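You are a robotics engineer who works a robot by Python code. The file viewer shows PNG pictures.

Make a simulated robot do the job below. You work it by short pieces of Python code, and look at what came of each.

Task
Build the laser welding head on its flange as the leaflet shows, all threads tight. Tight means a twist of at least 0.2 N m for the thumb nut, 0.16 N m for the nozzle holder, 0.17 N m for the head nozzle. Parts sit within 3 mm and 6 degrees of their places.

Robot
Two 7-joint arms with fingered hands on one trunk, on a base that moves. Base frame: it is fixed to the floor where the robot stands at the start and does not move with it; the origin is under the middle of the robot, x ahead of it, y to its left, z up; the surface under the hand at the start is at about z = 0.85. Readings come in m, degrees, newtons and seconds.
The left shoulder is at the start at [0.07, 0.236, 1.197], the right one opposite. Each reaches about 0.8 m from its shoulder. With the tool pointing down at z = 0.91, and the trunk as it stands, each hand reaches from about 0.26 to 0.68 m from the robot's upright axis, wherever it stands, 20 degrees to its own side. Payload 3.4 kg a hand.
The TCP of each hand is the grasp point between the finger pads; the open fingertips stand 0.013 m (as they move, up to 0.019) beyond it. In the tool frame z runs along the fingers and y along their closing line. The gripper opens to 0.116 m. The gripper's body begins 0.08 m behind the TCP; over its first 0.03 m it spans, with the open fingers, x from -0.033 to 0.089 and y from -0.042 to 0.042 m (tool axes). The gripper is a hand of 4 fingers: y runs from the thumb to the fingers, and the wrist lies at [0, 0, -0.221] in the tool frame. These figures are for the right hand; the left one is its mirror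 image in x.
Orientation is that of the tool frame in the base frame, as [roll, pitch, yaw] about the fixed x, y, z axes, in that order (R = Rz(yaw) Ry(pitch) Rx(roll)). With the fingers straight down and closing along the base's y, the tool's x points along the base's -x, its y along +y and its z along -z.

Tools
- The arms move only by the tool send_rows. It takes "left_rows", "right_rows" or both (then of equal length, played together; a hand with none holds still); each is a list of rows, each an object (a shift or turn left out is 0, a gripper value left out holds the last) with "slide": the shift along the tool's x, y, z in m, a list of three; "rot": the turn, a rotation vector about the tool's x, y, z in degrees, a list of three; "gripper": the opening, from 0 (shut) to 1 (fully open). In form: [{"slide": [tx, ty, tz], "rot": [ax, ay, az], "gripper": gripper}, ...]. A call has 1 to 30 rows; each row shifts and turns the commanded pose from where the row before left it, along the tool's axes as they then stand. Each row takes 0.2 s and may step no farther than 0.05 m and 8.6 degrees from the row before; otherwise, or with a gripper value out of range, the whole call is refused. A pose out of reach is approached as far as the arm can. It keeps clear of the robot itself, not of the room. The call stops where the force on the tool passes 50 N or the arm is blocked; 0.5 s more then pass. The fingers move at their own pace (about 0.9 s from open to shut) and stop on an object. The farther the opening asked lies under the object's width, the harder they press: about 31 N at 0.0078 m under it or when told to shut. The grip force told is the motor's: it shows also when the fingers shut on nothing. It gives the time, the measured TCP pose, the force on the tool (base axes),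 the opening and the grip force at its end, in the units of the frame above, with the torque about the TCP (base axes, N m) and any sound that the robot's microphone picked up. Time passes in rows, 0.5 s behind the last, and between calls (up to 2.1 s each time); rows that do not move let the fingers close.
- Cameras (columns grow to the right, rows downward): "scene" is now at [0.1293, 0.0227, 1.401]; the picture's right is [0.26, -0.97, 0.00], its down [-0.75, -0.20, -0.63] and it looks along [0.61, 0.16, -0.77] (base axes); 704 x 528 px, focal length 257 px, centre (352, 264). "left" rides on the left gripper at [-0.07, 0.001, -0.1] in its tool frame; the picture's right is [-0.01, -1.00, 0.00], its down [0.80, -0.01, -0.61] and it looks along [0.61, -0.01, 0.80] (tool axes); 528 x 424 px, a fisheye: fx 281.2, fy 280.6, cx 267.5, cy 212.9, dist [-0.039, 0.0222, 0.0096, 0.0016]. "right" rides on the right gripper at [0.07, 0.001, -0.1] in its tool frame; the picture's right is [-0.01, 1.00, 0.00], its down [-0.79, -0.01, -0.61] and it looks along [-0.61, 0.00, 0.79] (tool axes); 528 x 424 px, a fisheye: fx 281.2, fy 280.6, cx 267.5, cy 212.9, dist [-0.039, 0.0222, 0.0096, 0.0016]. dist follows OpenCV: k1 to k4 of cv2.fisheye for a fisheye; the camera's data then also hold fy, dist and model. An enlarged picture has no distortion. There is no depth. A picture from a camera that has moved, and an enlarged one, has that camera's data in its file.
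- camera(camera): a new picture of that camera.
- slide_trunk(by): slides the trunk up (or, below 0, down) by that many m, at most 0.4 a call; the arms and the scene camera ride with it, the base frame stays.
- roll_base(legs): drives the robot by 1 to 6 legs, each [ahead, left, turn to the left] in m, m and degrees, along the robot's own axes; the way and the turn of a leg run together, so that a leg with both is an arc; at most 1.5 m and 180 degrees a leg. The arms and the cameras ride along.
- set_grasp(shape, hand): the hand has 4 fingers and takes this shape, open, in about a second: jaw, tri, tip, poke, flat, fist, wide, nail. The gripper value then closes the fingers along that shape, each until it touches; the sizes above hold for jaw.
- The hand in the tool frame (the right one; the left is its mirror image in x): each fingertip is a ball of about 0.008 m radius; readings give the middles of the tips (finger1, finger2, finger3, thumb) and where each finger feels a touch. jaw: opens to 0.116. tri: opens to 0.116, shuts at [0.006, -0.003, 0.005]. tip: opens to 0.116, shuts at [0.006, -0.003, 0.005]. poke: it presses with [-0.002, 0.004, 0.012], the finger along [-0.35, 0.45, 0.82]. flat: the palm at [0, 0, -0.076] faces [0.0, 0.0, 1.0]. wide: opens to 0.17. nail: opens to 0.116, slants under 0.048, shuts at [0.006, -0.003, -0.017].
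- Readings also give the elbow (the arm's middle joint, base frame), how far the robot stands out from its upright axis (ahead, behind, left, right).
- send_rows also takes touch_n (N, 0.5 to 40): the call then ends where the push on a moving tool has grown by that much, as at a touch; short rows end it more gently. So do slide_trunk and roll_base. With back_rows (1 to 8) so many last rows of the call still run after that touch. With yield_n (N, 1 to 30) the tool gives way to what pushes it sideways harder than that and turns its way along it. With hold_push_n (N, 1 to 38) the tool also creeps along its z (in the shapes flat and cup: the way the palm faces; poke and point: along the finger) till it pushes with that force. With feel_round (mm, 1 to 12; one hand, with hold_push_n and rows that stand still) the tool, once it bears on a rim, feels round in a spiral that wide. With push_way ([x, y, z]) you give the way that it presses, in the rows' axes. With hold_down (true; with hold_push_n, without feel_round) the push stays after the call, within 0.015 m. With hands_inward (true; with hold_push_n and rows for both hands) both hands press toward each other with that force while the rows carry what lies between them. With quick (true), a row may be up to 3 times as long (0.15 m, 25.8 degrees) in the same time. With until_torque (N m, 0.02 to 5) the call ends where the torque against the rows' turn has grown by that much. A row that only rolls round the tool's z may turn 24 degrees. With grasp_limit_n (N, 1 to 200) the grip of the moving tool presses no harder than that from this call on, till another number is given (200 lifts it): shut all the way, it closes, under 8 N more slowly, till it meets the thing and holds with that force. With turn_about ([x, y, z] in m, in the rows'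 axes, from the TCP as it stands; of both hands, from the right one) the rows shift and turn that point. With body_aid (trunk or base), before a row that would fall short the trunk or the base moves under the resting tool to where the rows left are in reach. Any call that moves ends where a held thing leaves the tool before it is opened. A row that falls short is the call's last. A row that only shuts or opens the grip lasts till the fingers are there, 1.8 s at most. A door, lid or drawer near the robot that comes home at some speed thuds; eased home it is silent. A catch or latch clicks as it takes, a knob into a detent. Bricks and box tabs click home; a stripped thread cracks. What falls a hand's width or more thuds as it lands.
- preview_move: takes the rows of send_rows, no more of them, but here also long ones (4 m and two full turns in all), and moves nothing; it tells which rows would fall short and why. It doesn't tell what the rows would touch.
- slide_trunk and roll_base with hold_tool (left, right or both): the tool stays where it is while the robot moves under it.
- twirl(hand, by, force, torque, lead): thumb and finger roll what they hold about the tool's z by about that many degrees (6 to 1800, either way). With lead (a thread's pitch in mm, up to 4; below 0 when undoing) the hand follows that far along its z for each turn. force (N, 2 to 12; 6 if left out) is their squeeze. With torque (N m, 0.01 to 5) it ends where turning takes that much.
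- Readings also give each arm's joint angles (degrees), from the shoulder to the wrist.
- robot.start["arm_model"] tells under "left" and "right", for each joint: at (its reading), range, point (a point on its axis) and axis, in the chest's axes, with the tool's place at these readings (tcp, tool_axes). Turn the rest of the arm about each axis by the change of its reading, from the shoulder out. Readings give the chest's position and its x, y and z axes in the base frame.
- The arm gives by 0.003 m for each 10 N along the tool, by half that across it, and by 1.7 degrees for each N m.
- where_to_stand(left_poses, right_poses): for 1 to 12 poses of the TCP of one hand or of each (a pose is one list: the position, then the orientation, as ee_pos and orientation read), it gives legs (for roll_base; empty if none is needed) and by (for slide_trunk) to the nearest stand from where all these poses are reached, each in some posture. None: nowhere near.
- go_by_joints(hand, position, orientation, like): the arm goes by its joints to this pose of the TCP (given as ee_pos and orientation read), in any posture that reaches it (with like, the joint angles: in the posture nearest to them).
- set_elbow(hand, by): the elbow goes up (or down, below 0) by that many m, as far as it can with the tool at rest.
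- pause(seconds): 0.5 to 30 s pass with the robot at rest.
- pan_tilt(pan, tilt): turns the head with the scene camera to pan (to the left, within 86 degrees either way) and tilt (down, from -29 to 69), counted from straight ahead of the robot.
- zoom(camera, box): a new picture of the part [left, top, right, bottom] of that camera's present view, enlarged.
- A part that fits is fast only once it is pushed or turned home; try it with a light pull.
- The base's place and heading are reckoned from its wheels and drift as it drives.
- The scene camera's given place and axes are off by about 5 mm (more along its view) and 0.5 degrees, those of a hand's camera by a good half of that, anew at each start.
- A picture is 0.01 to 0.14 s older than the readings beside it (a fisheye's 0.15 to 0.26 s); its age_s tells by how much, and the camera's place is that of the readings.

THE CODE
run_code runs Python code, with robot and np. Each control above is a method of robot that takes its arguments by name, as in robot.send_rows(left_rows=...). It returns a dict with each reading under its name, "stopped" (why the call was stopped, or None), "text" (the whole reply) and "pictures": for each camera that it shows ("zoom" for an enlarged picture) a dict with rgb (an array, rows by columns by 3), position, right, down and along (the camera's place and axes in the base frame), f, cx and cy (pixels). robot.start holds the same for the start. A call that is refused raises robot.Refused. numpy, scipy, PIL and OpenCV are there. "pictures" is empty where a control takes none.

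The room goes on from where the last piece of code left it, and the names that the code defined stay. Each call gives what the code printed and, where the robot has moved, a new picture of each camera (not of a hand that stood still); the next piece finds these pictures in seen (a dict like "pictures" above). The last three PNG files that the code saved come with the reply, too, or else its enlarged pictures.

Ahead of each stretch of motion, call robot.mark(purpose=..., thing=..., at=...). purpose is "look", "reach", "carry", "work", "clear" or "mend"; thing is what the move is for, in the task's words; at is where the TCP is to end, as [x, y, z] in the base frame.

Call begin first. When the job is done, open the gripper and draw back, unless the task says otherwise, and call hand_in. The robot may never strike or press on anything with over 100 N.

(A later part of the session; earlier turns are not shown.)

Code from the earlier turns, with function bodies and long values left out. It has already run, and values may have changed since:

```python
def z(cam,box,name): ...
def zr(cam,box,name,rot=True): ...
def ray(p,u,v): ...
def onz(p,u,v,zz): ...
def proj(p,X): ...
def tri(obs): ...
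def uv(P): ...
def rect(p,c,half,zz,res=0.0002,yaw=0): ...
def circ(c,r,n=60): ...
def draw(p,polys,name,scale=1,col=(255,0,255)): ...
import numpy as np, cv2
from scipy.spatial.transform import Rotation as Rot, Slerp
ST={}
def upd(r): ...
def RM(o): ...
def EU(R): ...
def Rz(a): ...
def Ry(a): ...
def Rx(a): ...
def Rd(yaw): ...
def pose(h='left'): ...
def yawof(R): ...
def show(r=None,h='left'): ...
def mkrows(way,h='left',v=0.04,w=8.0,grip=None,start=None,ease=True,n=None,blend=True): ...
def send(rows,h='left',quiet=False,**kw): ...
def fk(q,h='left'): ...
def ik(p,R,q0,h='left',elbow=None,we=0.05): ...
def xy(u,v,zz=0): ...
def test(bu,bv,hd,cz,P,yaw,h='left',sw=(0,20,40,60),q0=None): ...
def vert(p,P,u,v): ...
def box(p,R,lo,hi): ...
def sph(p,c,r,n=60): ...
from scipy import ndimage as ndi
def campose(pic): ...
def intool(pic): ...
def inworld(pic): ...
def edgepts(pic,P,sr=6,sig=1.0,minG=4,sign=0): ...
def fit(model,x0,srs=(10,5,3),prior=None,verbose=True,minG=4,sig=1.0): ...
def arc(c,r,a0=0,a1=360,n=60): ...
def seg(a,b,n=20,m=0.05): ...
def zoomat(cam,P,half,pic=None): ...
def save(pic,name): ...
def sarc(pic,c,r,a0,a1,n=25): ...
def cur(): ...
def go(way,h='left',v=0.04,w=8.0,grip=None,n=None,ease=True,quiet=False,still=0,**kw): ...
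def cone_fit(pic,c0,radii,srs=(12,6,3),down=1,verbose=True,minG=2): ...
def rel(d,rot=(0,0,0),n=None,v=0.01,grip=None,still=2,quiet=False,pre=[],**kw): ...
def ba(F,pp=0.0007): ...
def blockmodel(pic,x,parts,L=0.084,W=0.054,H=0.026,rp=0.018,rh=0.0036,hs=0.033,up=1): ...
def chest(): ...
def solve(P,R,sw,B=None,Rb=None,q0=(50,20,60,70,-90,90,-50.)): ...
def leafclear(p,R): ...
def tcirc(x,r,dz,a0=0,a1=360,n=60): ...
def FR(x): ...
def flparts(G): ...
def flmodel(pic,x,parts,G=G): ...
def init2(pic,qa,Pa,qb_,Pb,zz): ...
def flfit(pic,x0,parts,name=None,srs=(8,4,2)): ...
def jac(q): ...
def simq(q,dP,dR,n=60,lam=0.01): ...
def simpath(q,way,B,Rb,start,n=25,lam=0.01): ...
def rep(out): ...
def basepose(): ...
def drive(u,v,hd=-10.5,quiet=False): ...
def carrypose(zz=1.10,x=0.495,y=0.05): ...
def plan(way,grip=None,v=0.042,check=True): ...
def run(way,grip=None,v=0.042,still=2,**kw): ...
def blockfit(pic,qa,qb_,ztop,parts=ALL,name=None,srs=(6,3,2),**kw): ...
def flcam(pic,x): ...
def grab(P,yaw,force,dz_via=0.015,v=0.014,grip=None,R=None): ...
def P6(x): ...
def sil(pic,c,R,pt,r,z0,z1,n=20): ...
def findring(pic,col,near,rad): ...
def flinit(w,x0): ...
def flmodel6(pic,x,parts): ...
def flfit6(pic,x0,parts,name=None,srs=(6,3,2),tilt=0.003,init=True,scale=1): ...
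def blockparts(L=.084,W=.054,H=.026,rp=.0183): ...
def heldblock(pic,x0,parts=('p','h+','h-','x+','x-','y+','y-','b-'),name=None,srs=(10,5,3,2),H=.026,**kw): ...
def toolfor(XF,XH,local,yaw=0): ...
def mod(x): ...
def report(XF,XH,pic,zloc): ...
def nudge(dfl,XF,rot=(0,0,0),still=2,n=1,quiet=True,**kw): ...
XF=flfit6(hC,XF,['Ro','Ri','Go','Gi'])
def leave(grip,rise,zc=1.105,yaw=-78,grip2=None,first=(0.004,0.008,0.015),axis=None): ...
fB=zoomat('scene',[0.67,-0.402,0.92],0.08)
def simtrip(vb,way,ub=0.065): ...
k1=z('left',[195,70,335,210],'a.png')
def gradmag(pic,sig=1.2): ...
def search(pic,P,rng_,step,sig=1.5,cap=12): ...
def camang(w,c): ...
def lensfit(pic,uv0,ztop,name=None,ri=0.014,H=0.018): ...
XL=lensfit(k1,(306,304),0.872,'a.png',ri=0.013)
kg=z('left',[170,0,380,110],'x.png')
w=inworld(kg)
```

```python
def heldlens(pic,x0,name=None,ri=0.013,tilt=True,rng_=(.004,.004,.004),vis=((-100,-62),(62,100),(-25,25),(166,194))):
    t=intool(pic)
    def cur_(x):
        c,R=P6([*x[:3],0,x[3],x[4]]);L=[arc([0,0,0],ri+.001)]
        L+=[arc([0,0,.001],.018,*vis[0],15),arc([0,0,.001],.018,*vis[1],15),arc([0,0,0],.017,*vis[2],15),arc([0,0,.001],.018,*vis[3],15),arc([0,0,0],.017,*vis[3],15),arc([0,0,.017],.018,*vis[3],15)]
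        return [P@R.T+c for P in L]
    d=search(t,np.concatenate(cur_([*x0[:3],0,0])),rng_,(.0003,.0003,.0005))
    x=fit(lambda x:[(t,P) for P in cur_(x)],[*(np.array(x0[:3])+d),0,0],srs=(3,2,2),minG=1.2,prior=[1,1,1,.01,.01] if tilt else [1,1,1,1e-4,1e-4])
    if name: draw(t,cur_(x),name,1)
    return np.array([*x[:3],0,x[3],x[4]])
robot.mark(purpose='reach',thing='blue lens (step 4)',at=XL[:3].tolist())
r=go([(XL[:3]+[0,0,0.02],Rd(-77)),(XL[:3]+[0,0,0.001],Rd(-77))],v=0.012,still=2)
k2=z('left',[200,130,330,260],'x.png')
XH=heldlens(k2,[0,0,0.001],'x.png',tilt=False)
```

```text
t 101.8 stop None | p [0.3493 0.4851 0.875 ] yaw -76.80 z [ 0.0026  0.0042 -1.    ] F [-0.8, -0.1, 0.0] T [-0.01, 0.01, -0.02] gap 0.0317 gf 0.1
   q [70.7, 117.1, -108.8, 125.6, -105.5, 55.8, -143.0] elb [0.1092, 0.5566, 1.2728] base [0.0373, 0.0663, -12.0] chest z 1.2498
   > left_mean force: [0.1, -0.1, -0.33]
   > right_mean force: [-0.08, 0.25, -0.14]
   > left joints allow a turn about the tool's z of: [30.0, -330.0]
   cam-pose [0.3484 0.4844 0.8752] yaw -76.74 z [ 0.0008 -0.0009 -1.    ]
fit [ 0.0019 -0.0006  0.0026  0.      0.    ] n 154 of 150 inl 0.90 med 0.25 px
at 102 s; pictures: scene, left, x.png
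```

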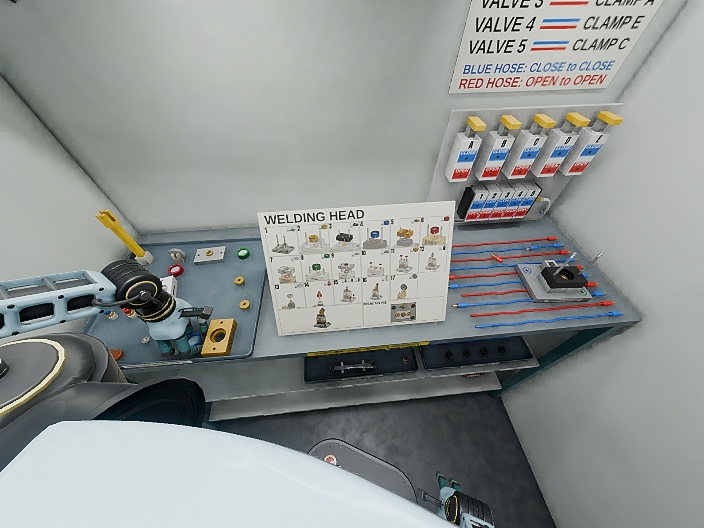

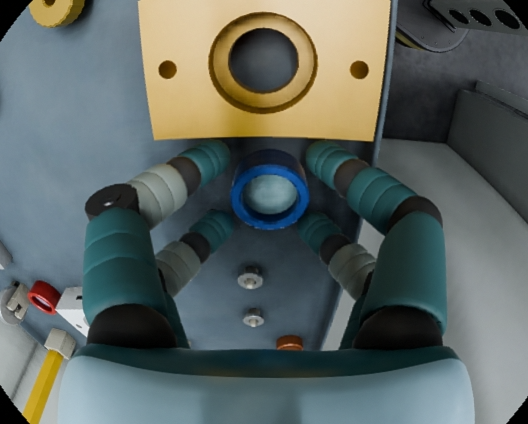

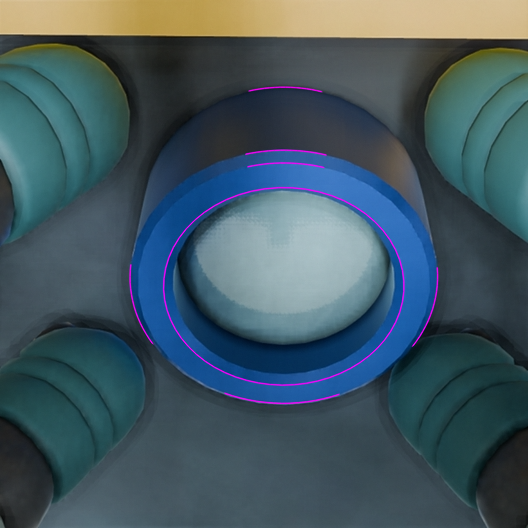

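```python
r=send([{'slide':[0.0017,-0.001,0.003]},{},{'gripper':0.0},{},{}],grasp_limit_n=10)
def nt(): return sum(t is not None for t in ST.get('left_touch',[]))
print(ST['left_touch'],nt())
k2=z('left',[200,130,330,260],'x.png')
XH=heldlens(k2,[0,0,0.0],'x.png',tilt=False)
def toflange(way,force=None,vb=-0.365,zc=1.105,yaw=-78):
    r=run(way+[(carrypose(zc,0.49,0.05),Rd(yaw))],still=0)
    if r and not r['stopped']:
        r=drive(0.06,vb);show(r)
    return r
if nt()==4 and abs(XH[2])<0.002:
    robot.mark(purpose='carry',thing='blue lens (step 4)',at=[0.668,-0.405,0.93])
    p,R=cur()
    r=toflange([(p+[0,0,0.06],R),(xy(0.505,0.24,1.06),Rd(-77))])
    hB=z('left',[170,0,330,140],'x.png')
    XF=flfit6(hB,XF,['Ro','Ri','Go','Gi'],'x.png')
```

```text
t 104.1 stop None | p [0.3484 0.4854 0.8707] yaw -76.70 z [ 0.0026  0.0042 -1.    ] F [-0.1, -0.2, 0.0] T [0.0, 0.03, -0.02] gap 0.0145 gf 9.8
   q [70.4, 116.8, -109.3, 125.2, -105.7, 55.1, -143.0] elb [0.1104, 0.5572, 1.273] base [0.0373, 0.0663, -12.0] chest z 1.2498
   > left_mean force: [-0.02, 0.01, 0.15]
   > left_touch: [[-0.0148, 0.0111, 0.0038], [0.0141, 0.0102, 0.0022], [0.014, -0.0091, 0.0071], [-0.0156, -0.008, 0.0033]]
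   > right_mean force: [0.01, -0.02, 0.06]
   > left joints allow a turn about the tool's z of: [30.0, -330.0]
[[-0.0148, 0.0111, 0.0038], [0.0141, 0.0102, 0.0022], [0.014, -0.0091, 0.0071], [-0.0156, -0.008, 0.0033]] 4
fit [-0.0006  0.0017 -0.0024 -0.     -0.    ] n 154 of 150 inl 0.97 med 0.25 px
at 104 s; pictures: scene, left, x.png
```

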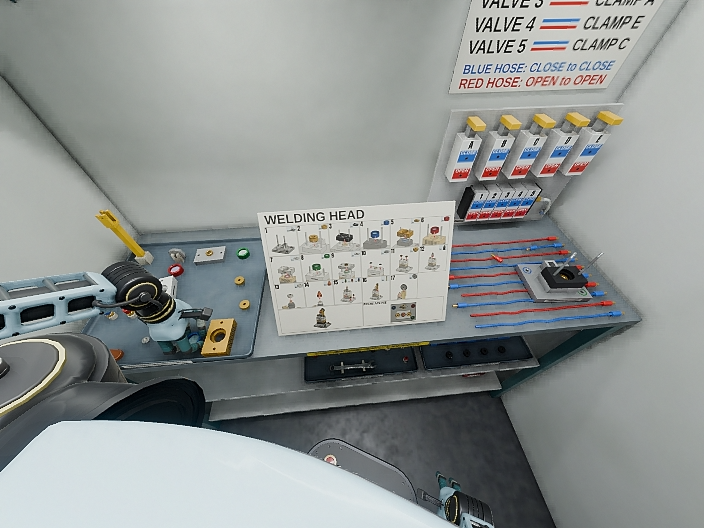

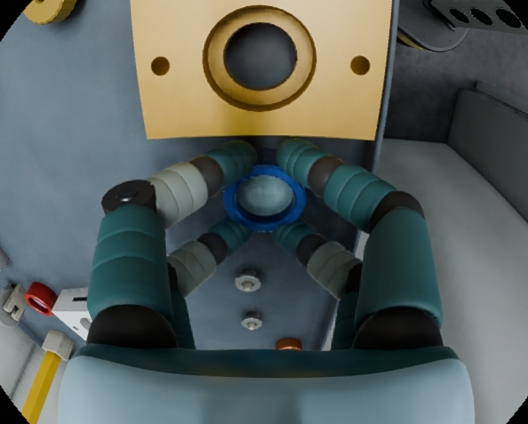

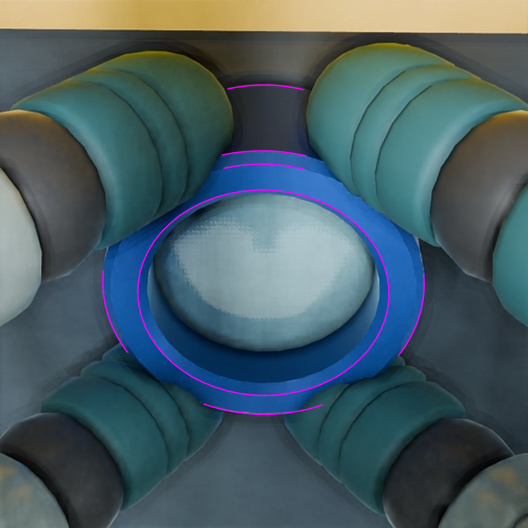

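```python
robot.mark(purpose='carry',thing='blue lens (step 4)',at=[0.668,-0.405,0.93])
p,R=cur()
r=toflange([(p+[0,0,0.06],R),(xy(0.505,0.24,1.06),Rd(-77))])
hB=z('left',[170,0,330,140],'x.png')
XF=flfit6(hB,XF,['Ro','Ri','Go','Gi'],'x.png')
k2=z('left',[200,130,330,260],'y.png')
XH=heldlens(k2,XH,'y.png')
```

```text
q end [ 92.  20. -80.  84. -89. 102. -92.] q2max 124 q1min 70 q4max 136 q5min -105 q6max 102 q7 -147..-90 elbow vmax 0.510 err 0.0000 leaf 0.051
   17 every row is in reach
t 109.0 stop None | p [0.5263 0.0154 1.1033] yaw -77.70 z [ 0.0042 -0.0027 -1.    ] F [-0.4, 0.4, 0.0] T [-0.01, 0.03, -0.01] gap 0.013 gf 10.0
   q [91.5, 20.7, -79.0, 85.4, -89.7, 101.3, -90.9] elb [0.4258, 0.2992, 1.2657] base [0.0373, 0.0663, -12.0] chest z 1.2501
   > left_touch: [[-0.0153, 0.0108, 0.0055], [0.0151, 0.0109, 0.0031], [0.0152, -0.0074, 0.005], [-0.015, -0.0077, 0.0035]]
   > left joints allow a turn about the tool's z of: [80.0, -260.0]
   cam-pose [0.5269 0.0154 1.1024] yaw -77.70 z [ 0.0028 -0.0056 -1.    ]
base [ 0.0617 -0.3635] -10.2 stop None t 112.5 []
t 112.5 stop None | p [ 0.643  -0.3693  1.1037] yaw -76.00 z [ 0.0025 -0.003  -1.    ] F [0.2, 0.6, -1.6] T [0.02, -0.01, 0.0] gap 0.014 gf 10.0
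   q [91.5, 20.7, -79.0, 85.5, -89.7, 101.4, -90.8] elb [0.5366, -0.0841, 1.2635] base [0.1537, -0.3351, -10.2] chest z 1.2508
   > left_touch: [[-0.0151, 0.0108, 0.0047], [0.0149, 0.0091, 0.0038], [0.0152, -0.0084, 0.0053], [-0.0155, -0.0083, 0.0031]]
fit [  0.666   -0.4076   0.889  100.9533   0.      -0.    ] n 166 of 160 inl 0.99 med 0.02 px
fit [-0.0006  0.0018 -0.0025 -0.0025 -0.0048] n 155 of 150 inl 0.98 med 0.24 px
at 113 s; pictures: scene, right, left, x.png, y.png
```

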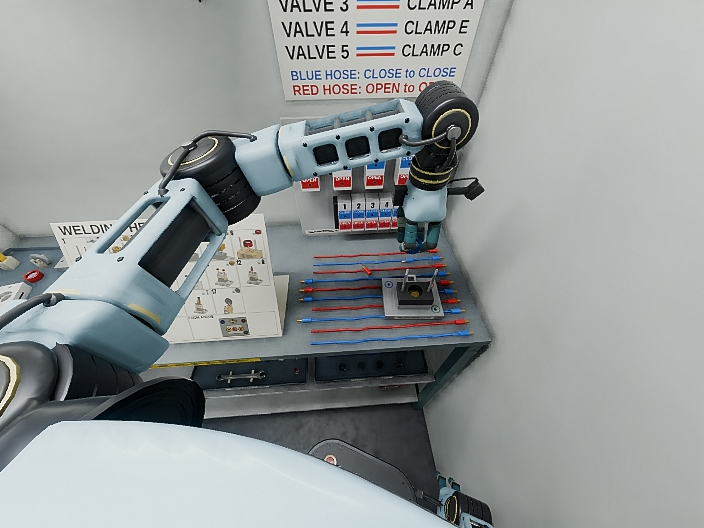

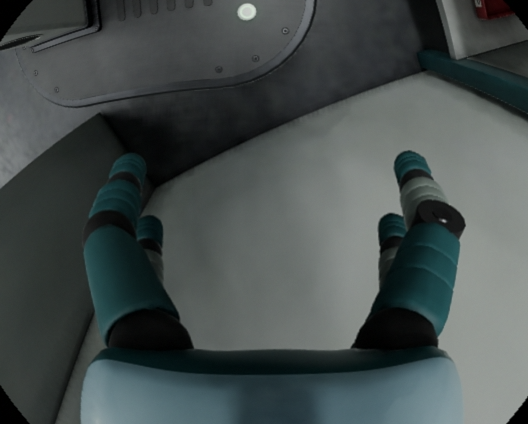

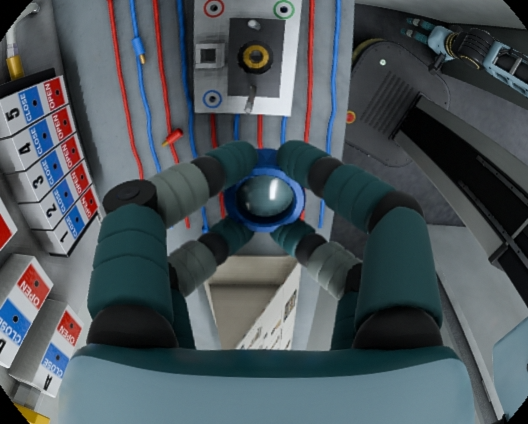

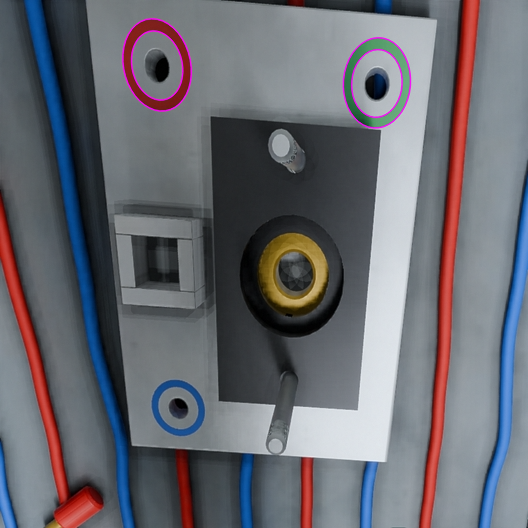

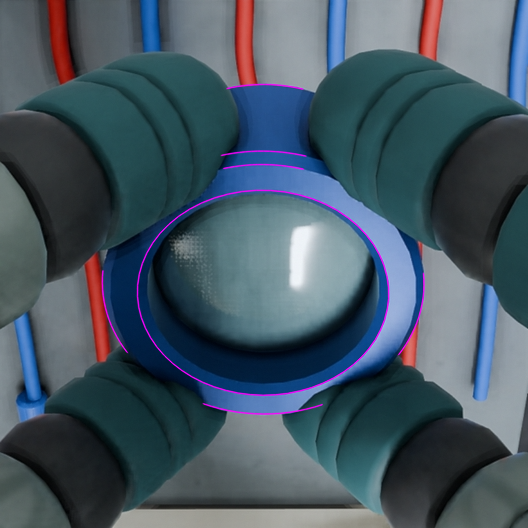

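```python
def topfit(pic,XF,zl,parts,name=None,L=.084,W=.054,rp=.0183,srs=(3,2)):
    w=inworld(pic) if pic['rgb'].shape[1]==528 else pic
    c,R=P6(XF);P=blockparts(L=L,W=W,rp=rp)
    mod=lambda x:[(w,(P[k]@Rz(x[3]).T+x[:3])@R.T+c) for k in parts]
    x=fit(mod,[0,0,zl,0],srs=srs,minG=1.2)
    if name: draw(w,[m[1] for m in mod(x)],name,1)
    return x
ob=topfit(hB,XF,0.026,['p','x+','x-','y+','y-'])
def measure(XF,XH,zloc,box=(140,10,390,200),parts=('Ro','Ri','Go','Gi'),name='x.png'):
    h=z('left',list(box),name);X=flfit6(h,XF,list(parts),name)
    P,e=report(X,XH,h,zloc);return X,P,e,h
XHn=XH.copy();XHn[4:6]=0
r=go([toolfor(XF,XHn,[ob[0],ob[1],0.16]),toolfor(XF,XHn,[ob[0],ob[1],0.026+0.018+0.010])],v=0.018,still=2)
XF,P,e,h=measure(XF,XH,0.018)
```

```text
fit [-0.0002 -0.0005  0.0265 -0.0189] n 158 of 160 inl 1.00 med 0.14 px
t 116.0 stop None | p [ 0.6651 -0.407   0.9419] yaw -78.70 z [-0. -0. -1.] F [0.8, -0.2, 0.0] T [0.01, -0.01, -0.03] gap 0.014 gf 10.4
   q [78.4, 10.9, -89.1, 69.9, -100.4, 84.9, -99.3] elb [0.5304, -0.1342, 1.1975] base [0.1537, -0.3351, -10.2] chest z 1.2508
   > left_mean force: [-0.09, -0.05, -0.35]
   > left_touch: [[-0.0146, 0.011, 0.0045], [0.0149, 0.0102, 0.0041], [0.0157, -0.0072, 0.004], [-0.0149, -0.0084, 0.0031]]
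   > right_mean force: [-0.27, 0.07, 0.31]
   > left joints allow a turn about the tool's z of: [70.0, -280.0]
   cam-pose [ 0.6651 -0.4086  0.9406] yaw -78.89 z [-0.0001 -0.0015 -1.    ]
fit [  0.6675  -0.4091   0.8891 100.9471  -0.      -0.    ] n 166 of 160 inl 1.00 med 0.02 px
  part in flange frame (mm) [ 0.29  0.44 36.  ] rot [-0.12  0.35  0.17]
at 116 s; pictures: scene, left, x.png
```

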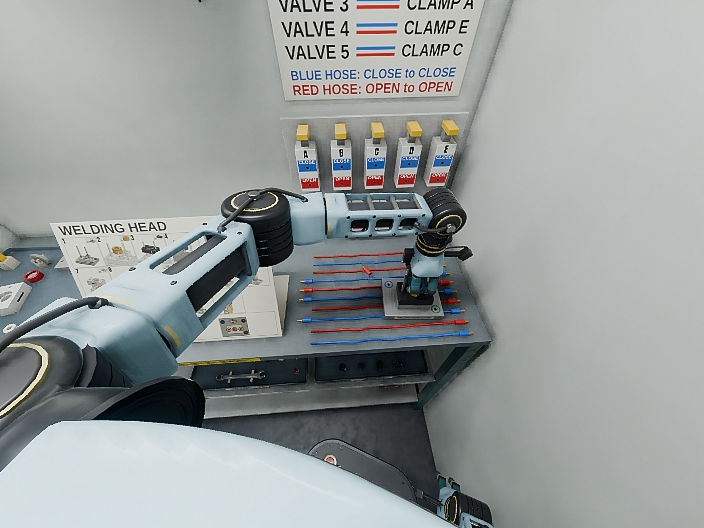

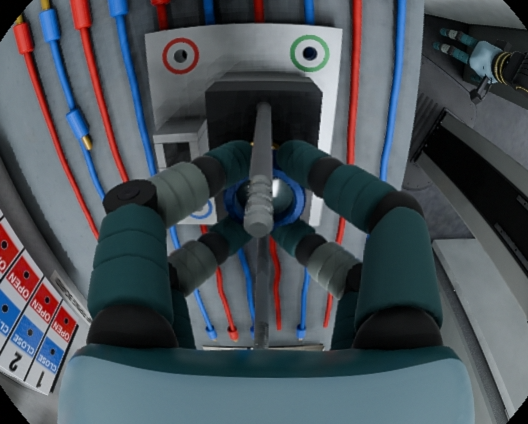

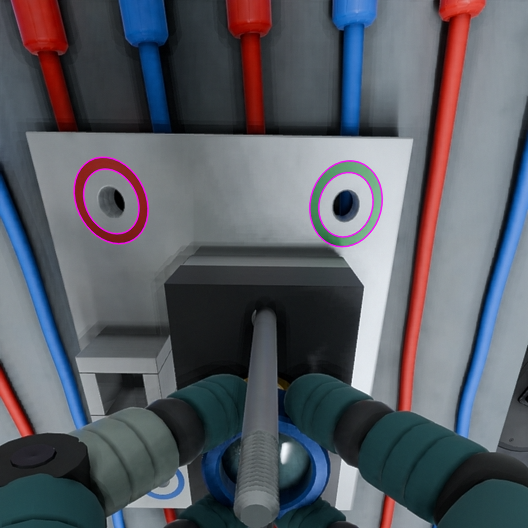

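```python
def step(tg,P,zt,XF,n=4,**kw):
    d=np.array([tg[0]-P[0],tg[1]-P[1],zt-P[2]]);return nudge(d,XF,n=n,**kw)
r=step(ob,P,0.0275,XF)
XF,P,e,h=measure(XF,XH,0.018)
o2=topfit(h,XF,0.026,['x-'],srs=(3,2)) if False else None
```

```text
fit [  0.6671  -0.4094   0.8905 100.9944  -0.      -0.    ] n 166 of 160 inl 1.00 med 0.01 px
  part in flange frame (mm) [-0.66 -0.38 27.39] rot [-0.15  0.3   0.17]
at 118 s; pictures: scene, left, x.png
```

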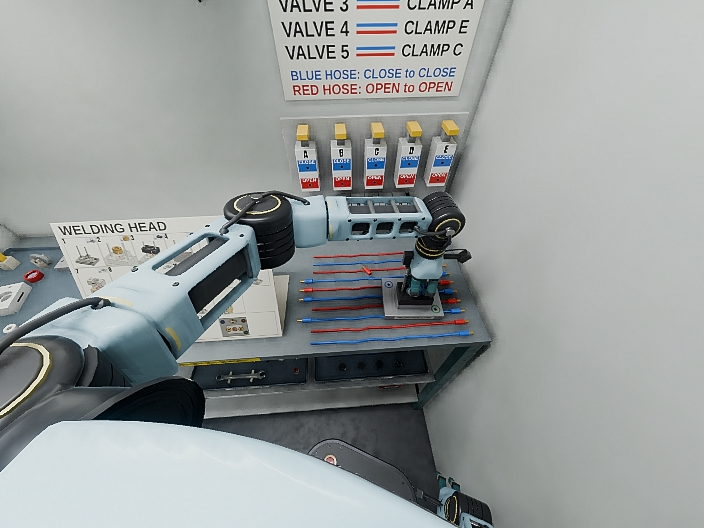

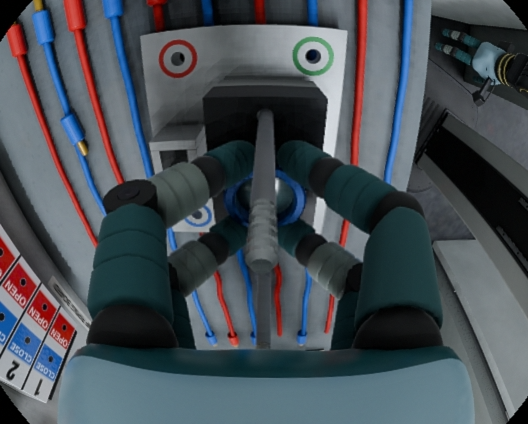

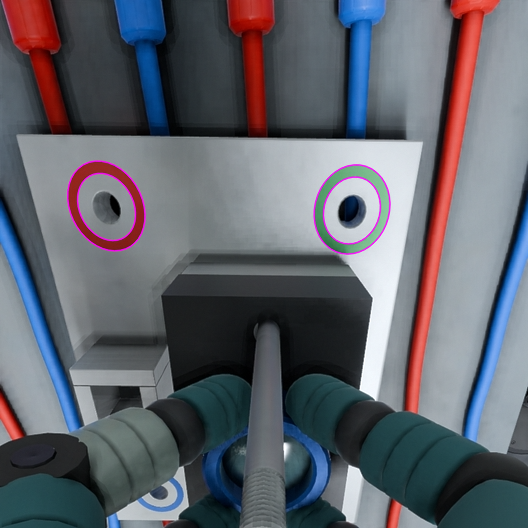

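```python
def sink(dxy,XF,depth,stepz=0.001,touch=3.5,**kw):
    pc,Rc=cur();c,R=P6(XF);dn=Rc.T@R@np.array([0,0,-1.]);d0=Rc.T@R@np.array([dxy[0],dxy[1],0])
    n=int(np.ceil(depth/stepz))
    return send([{'slide':(dn*stepz*0.5+d0).tolist()}]+[{'slide':(dn*stepz).tolist()}]*n+[{},{}],touch_n=touch,**kw)
r=sink(ob[:2]-P[:2],XF,0.007)
XF,P,e,h=measure(XF,XH,0.018)
```

```text
t 120.1 stop stopped in row 9 (left hand): the force on the tool changed by as much as was asked; the commanded pose now lies on the row's line, as far along as the tool got | p [ 0.6657 -0.4067  0.9278] yaw -78.70 z [-0. -0. -1.] F [0.2, -0.3, 0.3] T [0.0, 0.02, -0.02] gap 0.0147 gf 9.8
   q [77.3, 10.5, -89.8, 68.7, -101.0, 83.5, -99.8] elb [0.5304, -0.136, 1.1909] base [0.1537, -0.3351, -10.2] chest z 1.2507
   > left_touch: [[-0.0144, 0.0103, 0.0061], [0.0153, 0.0106, 0.0024], [0.0151, -0.0081, 0.0048], [-0.0153, -0.0091, 0.0032]]
   > left joints allow a turn about the tool's z of: [70.0, -280.0]
   > stopped in row 9 (left hand): the force on the tool changed by as much as was asked; the commanded pose now lies on the row's line, as far along as the tool got
fit [  0.667   -0.4086   0.8909 100.9941  -0.      -0.    ] n 166 of 160 inl 1.00 med 0.02 px
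  part in flange frame (mm) [ 0.21 -0.44 22.66] rot [-0.11  0.27  0.17]
at 120 s; pictures: scene, left, x.png
```

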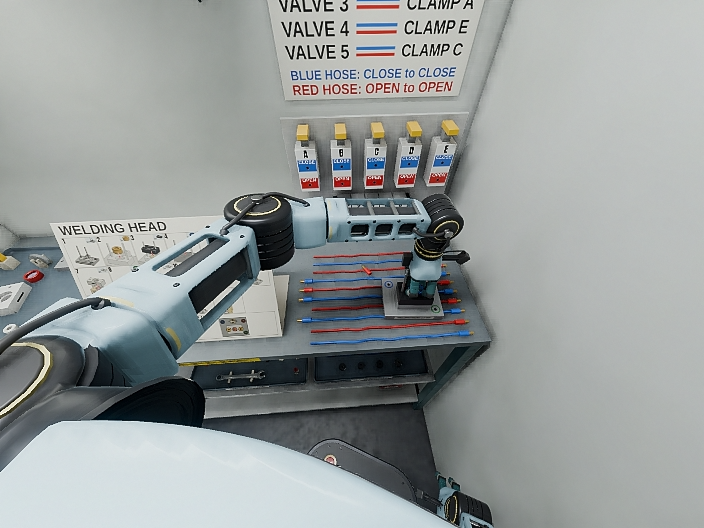

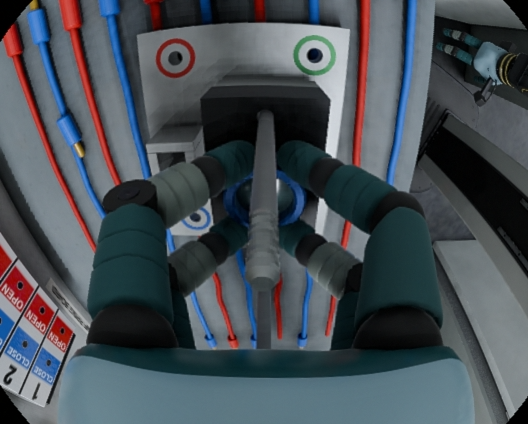

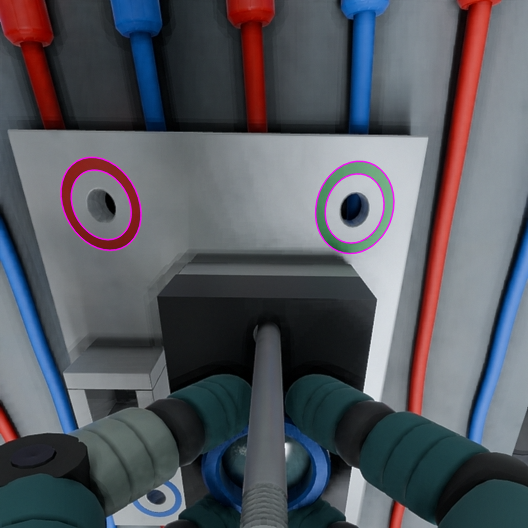

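```python
robot.mark(purpose='clear',thing='blue lens (step 4)',at=[0.64,-0.37,1.105])
r=leave(0.25,0.105,grip2=0.57)
def sceneflange(name='b.png',half=0.07,zc=0.93):
    f=zoomat('scene',[XF[0]+0.003,XF[1]+0.004,zc],half)
    xs=flfit6(f,[XF[0]+.003,XF[1]+.004,0.891,101.8],['Bo','Bi','Go','Gi'],name)
    return f,xs
def lensheight(f,xs,ztop,ri=0.013,name='b.png'):
    c,R=P6(xs)
    def cv_(x): return [arc([0,0,0],.017)@Rot.from_rotvec([x[1],x[2],0]).as_matrix().T+c+R@[ob[0],ob[1],x[0]]]
    d=search(f,np.concatenate(cv_([ztop,0,0])+[arc([0,0,0],ri+.001)+c+R@[ob[0],ob[1],ztop]]),(0,0,.007),(1,1,.0002),sig=1.0)
    draw(f,cv_([ztop+d[2],0,0]),name,1);print('  top over boss (mm) %.1f, expected %.1f'%((ztop+d[2])*1000,ztop*1000))
f,xs=sceneflange();lensheight(f,xs,0.035)
```

```text
t 123.8 stop None | p [ 0.6458 -0.3725  1.1051] yaw -78.50 z [ 0.0041 -0.0027 -1.    ] F [-0.2, 0.4, -0.1] T [0.0, 0.0, 0.0] gap 0.0651 gf 0.1
   q [92.1, 19.9, -79.5, 84.0, -89.4, 101.0, -93.8] elb [0.5386, -0.0897, 1.2659] base [0.1537, -0.3351, -10.2] chest z 1.2508
   > left joints allow a turn about the tool's z of: [70.0, -260.0]
no ring found
fit [  0.668   -0.4036   0.8917 101.8233  -0.       0.    ] n 88 of 160 inl 1.00 med 0.08 px
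  top over boss (mm) 33.8, expected 35.0
at 124 s; pictures: scene, left, b.png
```

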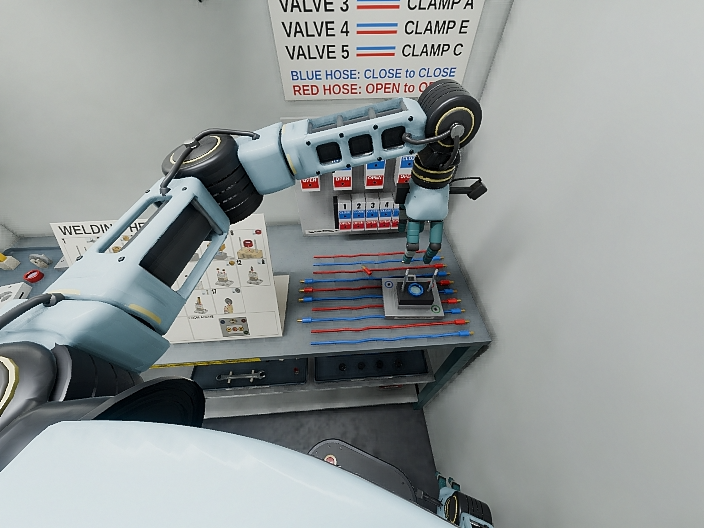

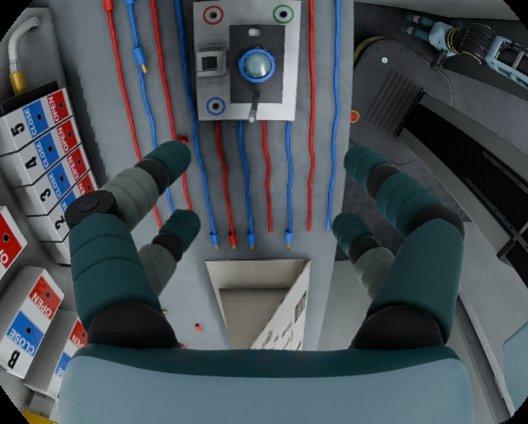

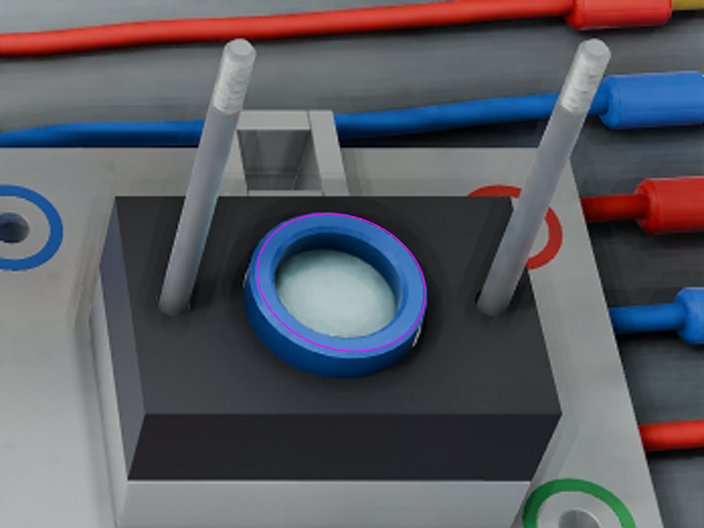

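```python
robot.mark(purpose='reach',thing='gold block (step 5)',at=[0.367,0.427,0.935])
r=drive(0.052,0.02)
r=run([(xy(0.505,0.17,1.07),Rd(-20)),([0.367,0.427,0.975],Rd(13.2)),([0.367,0.427,0.935],Rd(13.2))],grip=0.57)
k1=z('left',[165,45,365,245],'a.png')
```

```text
base [0.0496 0.0269] -10.7 stop None t 126.4 []
  q end [  74.  118.  -99.  132. -100.   68.  -51.] q2max 122 q1min 74 q4max 136 q5min -100 q6max 101 q7 -91..-51 elbow vmax 0.479 err 0.0000 leaf 0.041
   15 every row is in reach
t 131.2 stop None | p [0.3686 0.4254 0.9371] yaw 13.30 z [-0.0038  0.0009 -1.    ] F [-1.0, -0.5, -0.8] T [0.02, 0.0, 0.04] gap 0.0652 gf 0.1
   q [74.1, 117.4, -98.4, 132.3, -100.1, 68.6, -49.8] elb [0.1018, 0.5277, 1.2776] base [0.041, 0.0388, -10.7] chest z 1.2518
   > left_mean force: [0.25, 0.16, -0.27]
   > right_mean force: [-0.11, 0.08, 0.01]
   > left joints allow a turn about the tool's z of: [120.0, -220.0]
   cam-pose [0.3686 0.4253 0.9362] yaw 13.17 z [-0.001   0.0001 -1.    ]
at 131 s; pictures: scene, right, left, a.png
```

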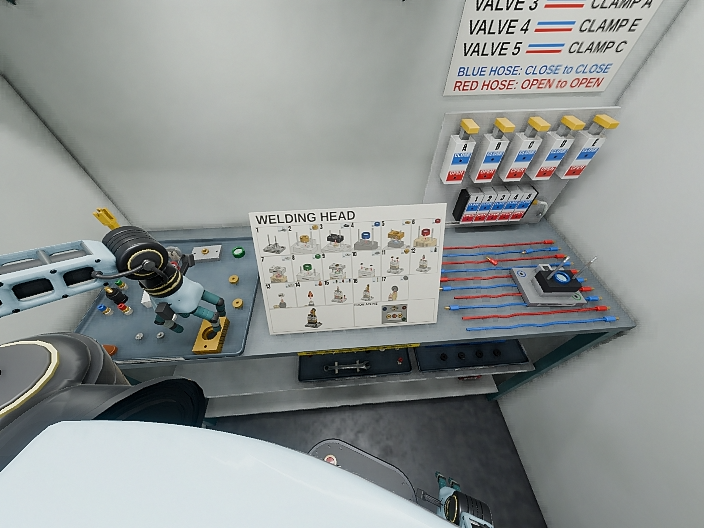

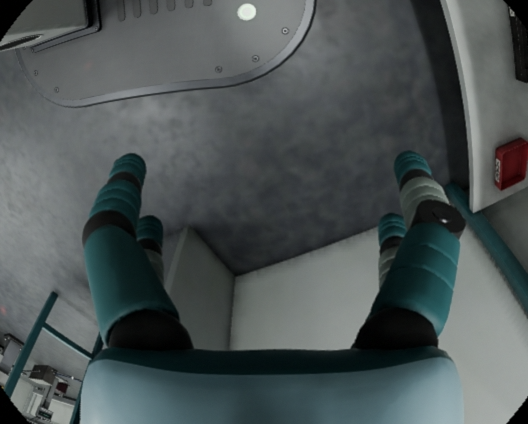

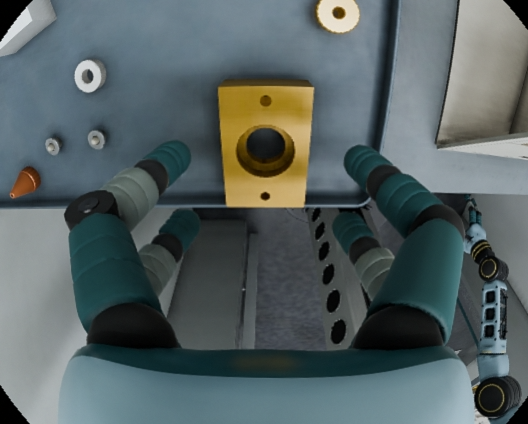

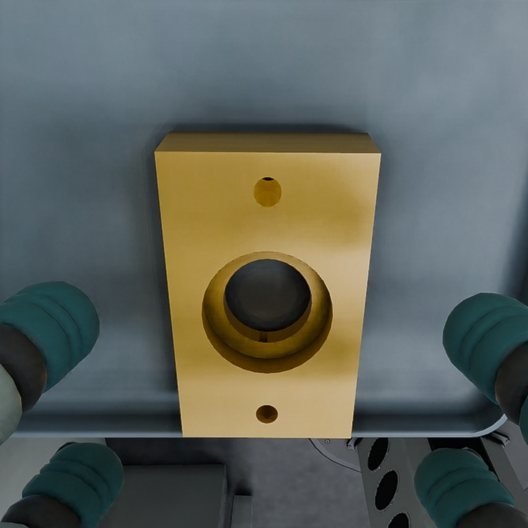

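```python
XB=blockfit(k1,(267,192),(266.5,414),0.8805)
P=XB[:3]-[0,0,0.0055]
robot.mark(purpose='reach',thing='gold block (step 5)',at=P.tolist())
r=grab(P,XB[3],28)
kb=z('left',[150,70,380,300],'x.png')
def heldblock2(pic,x0,H=0.026,name='x.png',parts=('p','h+','h-','x+','x-','y+','y-','b-'),**kw):
    t=intool(pic);P=blockparts(H=H,**kw);c,R=P6(list(x0[:6]))
    d=search(t,np.concatenate([P[k][::2] for k in parts])@R.T+c,(.004,.003,.005),(.0005,.0005,.0005),sig=2)
    x0=np.array(x0[:6],float);x0[:3]+=d
    return heldblock(pic,x0,parts,name,srs=(6,3,2),H=H,**kw)
XH=heldblock2(kb,[0,0.001,-0.006,0,0,0])
```

```text
fit [ 0.3652  0.4264  0.8798 13.2609] n 208 of 208 inl 1.00 med 0.24 px
t 134.6 stop None | p [0.3636 0.429  0.8741] yaw 13.20 z [ 0.0021 -0.0013 -1.    ] F [0.4, -1.4, 1.4] T [0.01, 0.09, 0.02] gap 0.0481 gf 28.3
   q [69.1, 111.1, -106.7, 127.0, -107.7, 56.8, -45.9] elb [0.1355, 0.5325, 1.2681] base [0.041, 0.0388, -10.7] chest z 1.2518
   > left_mean force: [0.12, -0.2, -0.08]
   > left_touch: [[-0.0191, 0.0278, 0.0058], [0.0184, 0.0272, 0.0037], [0.0182, -0.0271, 0.0046], [-0.0187, -0.0263, 0.0045]]
   > right_mean force: [-0.07, 0.28, 0.09]
   > left joints allow a turn about the tool's z of: [120.0, -220.0]
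   tips [[-0.0193, 0.0314, 0.0046], [0.0186, 0.0308, 0.0045], [0.019, -0.0318, 0.0042], [-0.0192, -0.0314, 0.0034]]
fit [-0.0018  0.0007 -0.0057 -0.4158  0.0073  0.008   0.024 ] n 235 of 228 inl 0.99 med 0.01 px
at 135 s; pictures: scene, left, x.png
```

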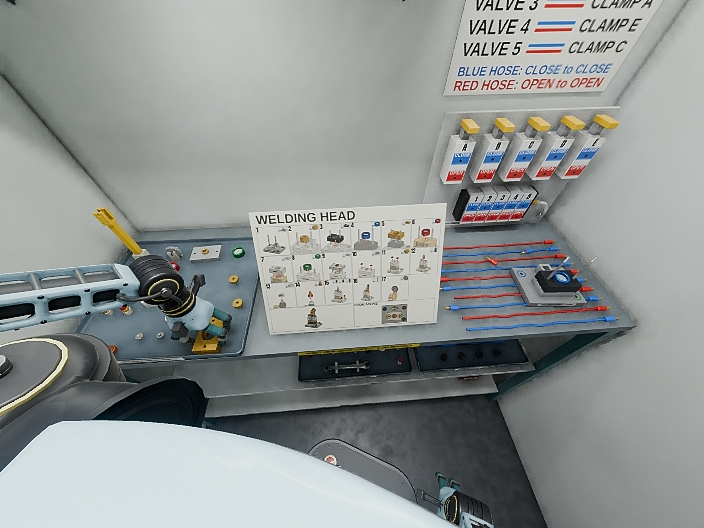

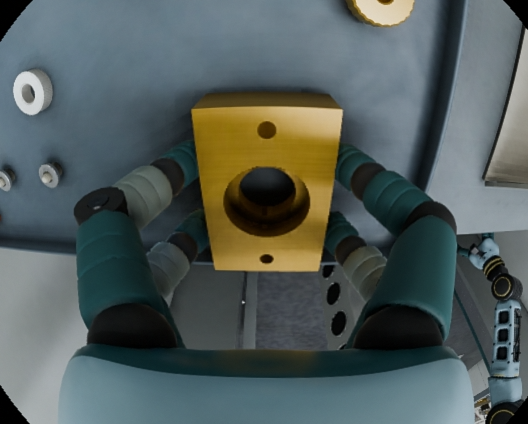

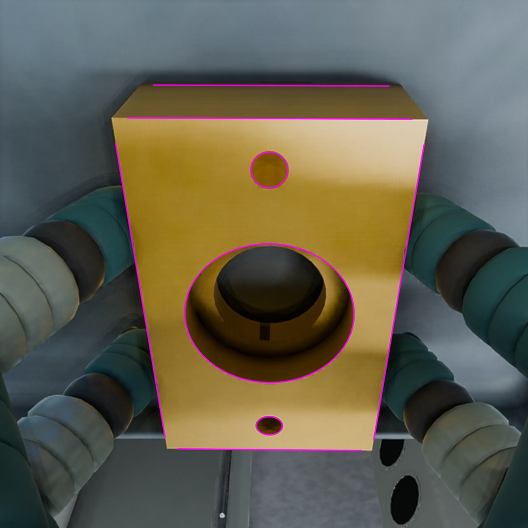

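```python
robot.mark(purpose='carry',thing='gold block (step 5)',at=[0.667,-0.407,1.03])
p,R=cur()
r=toflange([(p+[0,0,0.05],R),(xy(0.49,0.24,1.02),Rd(-5)),(xy(0.51,0.12,1.08),Rd(-30))])
hB=z('left',[170,0,330,110],'x.png')
XF=flfit6(hB,XF,['Ro','Ri','Go','Gi'],'x.png')
kb=z('left',[150,70,380,300],'y.png')
XH=heldblock2(kb,XH,H=0.024,name='y.png');print(np.degrees(XH[4:6]))
```

```text
q end [ 92.  21. -80.  85. -89. 101. -93.] q2max 117 q1min 69 q4max 135 q5min -107 q6max 102 q7 -93..-46 elbow vmax 0.482 err 0.0000 leaf 0.036
   16 every row is in reach
t 138.8 stop None | p [0.5353 0.0001 1.1017] yaw -78.00 z [-0.0058  0.0023 -1.    ] F [0.2, -0.6, -2.2] T [-0.01, 0.0, -0.01] gap 0.0478 gf 28.6
   q [91.4, 21.2, -79.0, 85.3, -89.5, 101.7, -93.1] elb [0.4292, 0.2805, 1.2614] base [0.041, 0.0388, -10.7] chest z 1.2519
   > left_touch: [[-0.0197, 0.0268, 0.005], [0.0198, 0.0268, 0.004], [0.0196, -0.0266, 0.0037], [-0.0185, -0.0263, 0.0045]]
   > left joints allow a turn about the tool's z of: [70.0, -260.0]
   cam-pose [0.5329 0.0004 1.1019] yaw -77.98 z [-0.0032  0.0007 -1.    ]
base [ 0.0523 -0.3605] -11.3 stop None t 142.0 []
t 142.0 stop None | p [ 0.635  -0.3767  1.1031] yaw -78.70 z [-0.0058  0.0024 -1.    ] F [0.2, -0.8, -2.7] T [0.01, -0.02, 0.01] gap 0.0479 gf 28.3
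   q [91.5, 21.4, -78.9, 85.6, -89.5, 101.8, -93.0] elb [0.5343, -0.0949, 1.2625] base [0.1438, -0.3347, -11.3] chest z 1.2509
   > left_touch: [[-0.0196, 0.0265, 0.005], [0.0197, 0.0268, 0.0042], [0.0194, -0.0268, 0.0043], [-0.0188, -0.0275, 0.0035]]
fit [  0.6676  -0.408    0.8901 101.1216   0.      -0.    ] n 166 of 160 inl 1.00 med 0.02 px
fit [-0.002   0.0008 -0.0056 -0.4039  0.0084  0.005   0.0259] n 235 of 228 inl 0.99 med 0.23 px
[0.4834 0.2838]
at 142 s; pictures: scene, right, left, x.png, y.png
```

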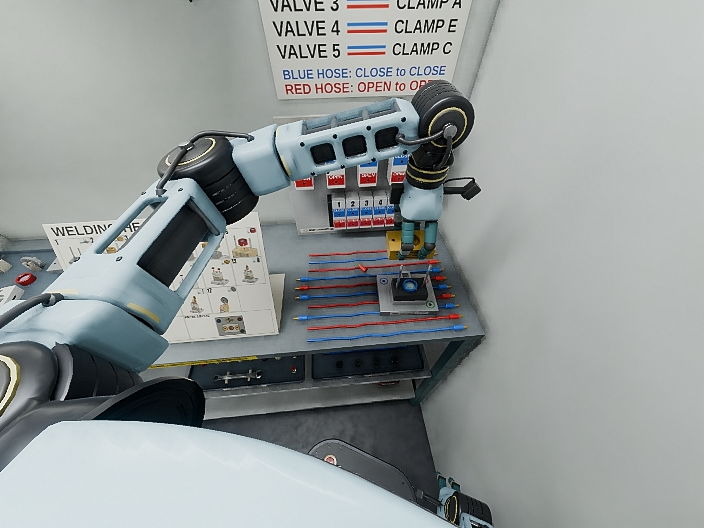

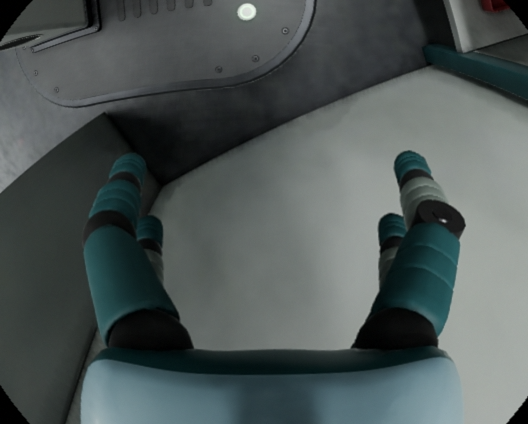

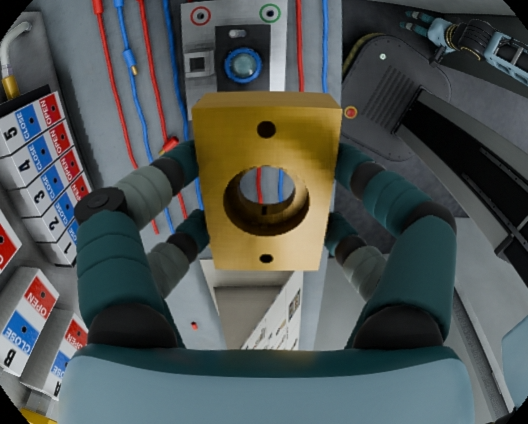

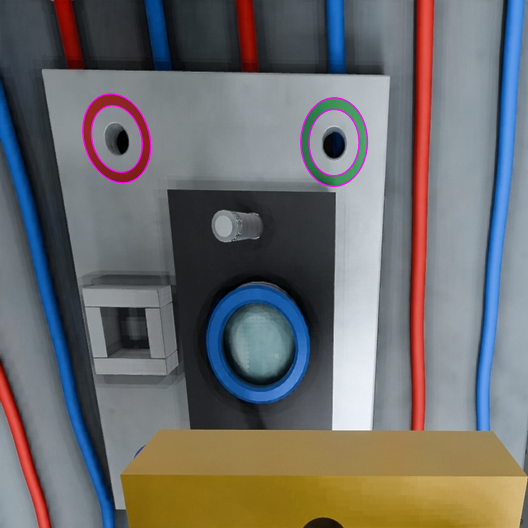

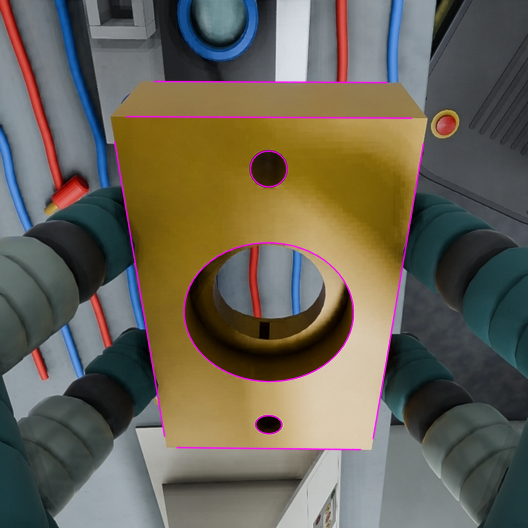

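```python
RH=0.1107
BOXB=(165,10,365,135)
r=go([toolfor(XF,XH,[0,0,RH+0.06+0.026]),toolfor(XF,XH,[0,0,RH+0.012+0.026])],v=0.012,still=2)
XF,P,e,h=measure(XF,XH,0.026,BOXB)
r=step([0,0],P,RH+0.0015,XF,n=5,rot=[0,0,-e[2]] if abs(e[2])>0.2 else [0,0,0])
XF,P,e,h=measure(XF,XH,0.026,BOXB)
```

```text
t 144.6 stop None | p [ 0.6674 -0.4066  1.0321] yaw -79.20 z [ 0.0089 -0.0001 -1.    ] F [-0.7, 0.5, -2.6] T [0.01, -0.02, -0.02] gap 0.0479 gf 28.1
   q [86.3, 14.6, -83.8, 73.8, -95.5, 93.8, -99.0] elb [0.5292, -0.1294, 1.2367] base [0.1438, -0.3347, -11.3] chest z 1.2508
   > left_mean force: [0.37, -0.19, -2.67]
   > left_touch: [[-0.0203, 0.0263, 0.0047], [0.0175, 0.0279, 0.0036], [0.0183, -0.0265, 0.0037], [-0.0189, -0.0267, 0.0042]]
   > right_mean force: [-0.01, -0.05, -0.06]
   > left joints allow a turn about the tool's z of: [70.0, -270.0]
   cam-pose [ 0.6656 -0.4074  1.0328] yaw -79.19 z [ 0.0097 -0.0017 -1.    ]
fit [  0.6668  -0.4101   0.8901 101.0659  -0.      -0.    ] n 166 of 160 inl 1.00 med 0.01 px
  part in flange frame (mm) [  0.93  -0.12 122.29] rot [-0.05 -0.09  0.15]
fit [  0.6679  -0.41     0.89   101.0538  -0.      -0.    ] n 166 of 160 inl 1.00 med 0.02 px
  part in flange frame (mm) [ -0.28   0.58 114.56] rot [ 0.01 -0.07  0.14]
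at 146 s; pictures: scene, left, x.png
```

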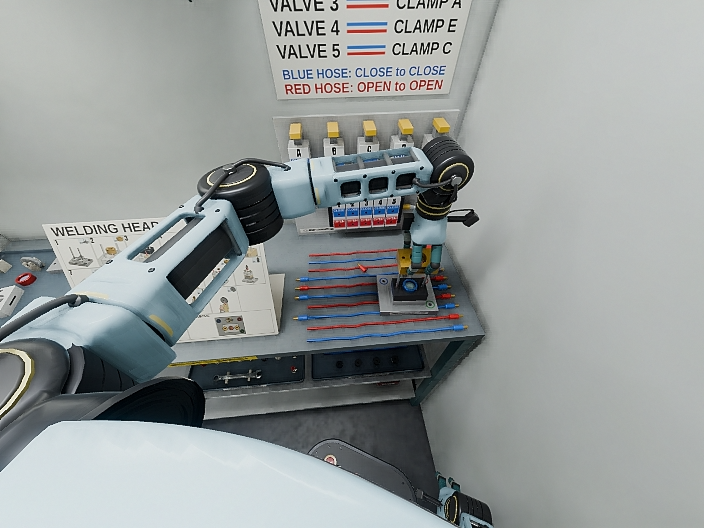

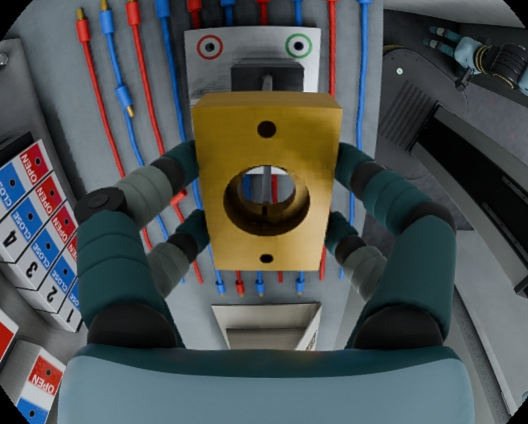

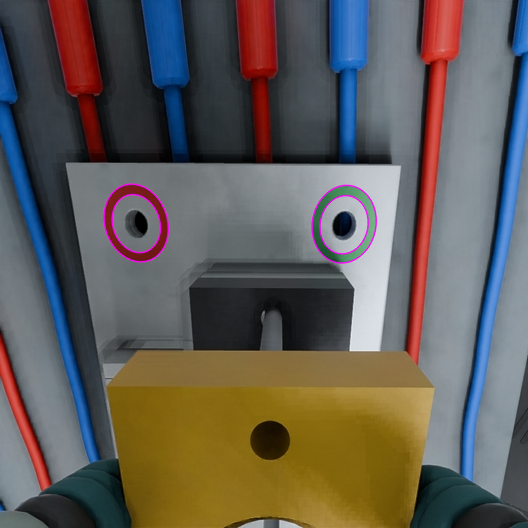

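```python
def threadblock(P,XF,zseat,touch=7):
    pc,Rc=cur();c,R=P6(XF);dn=Rc.T@R@np.array([0,0,-1.]);d0=Rc.T@R@np.array([-P[0],-P[1],0])
    tot=P[2]-zseat+0.004
    ds=[0.001,0.002,0.002,0.002,0.003,0.004];tail=[0.004,0.003,0.0025,0.002,0.002,0.002]
    mid=tot-sum(ds)-sum(tail)
    if mid>0: k=int(np.ceil(mid/0.005));ds=ds+[mid/k]*k+tail
    else: k=int(np.ceil(tot/0.002));ds=[tot/k]*k
    rows=[{'slide':(dn*d+(d0 if i==0 else 0)).tolist()} for i,d in enumerate(ds)]
    return send(rows+[{}],touch_n=touch)
r=threadblock(P,XF,0.026)
XF,P,e,h=measure(XF,XH,0.026,(140,10,390,160))
```

```text
t 151.8 stop stopped in row 26 (left hand): the force on the tool changed by as much as was asked; the commanded pose now lies on the row's line, as far along as the tool got | p [ 0.6677 -0.4083  0.9372] yaw -79.20 z [ 0.0055 -0.0007 -1.    ] F [-2.8, -0.5, -0.5] T [-0.02, 0.08, 0.0] gap 0.0481 gf 27.8
   q [78.0, 12.9, -89.0, 69.3, -100.8, 84.1, -100.9] elb [0.5287, -0.137, 1.1947] base [0.1438, -0.3348, -11.3] chest z 1.2521
   > left_touch: [[-0.0194, 0.0266, 0.004], [0.0183, 0.0255, 0.0036], [0.0189, -0.028, 0.0043], [-0.0186, -0.0264, 0.0038]]
   > left joints allow a turn about the tool's z of: [70.0, -280.0]
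   > stopped in row 26 (left hand): the force on the tool changed by as much as was asked; the commanded pose now lies on the row's line, as far along as the tool got
fit [  0.6676  -0.4089   0.8906 101.0132  -0.       0.    ] n 166 of 160 inl 1.00 med 0.02 px
  part in flange frame (mm) [-0.75 -0.91 26.66] rot [ 0.22 -0.24  0.1 ]
at 152 s; pictures: scene, left, x.png
```

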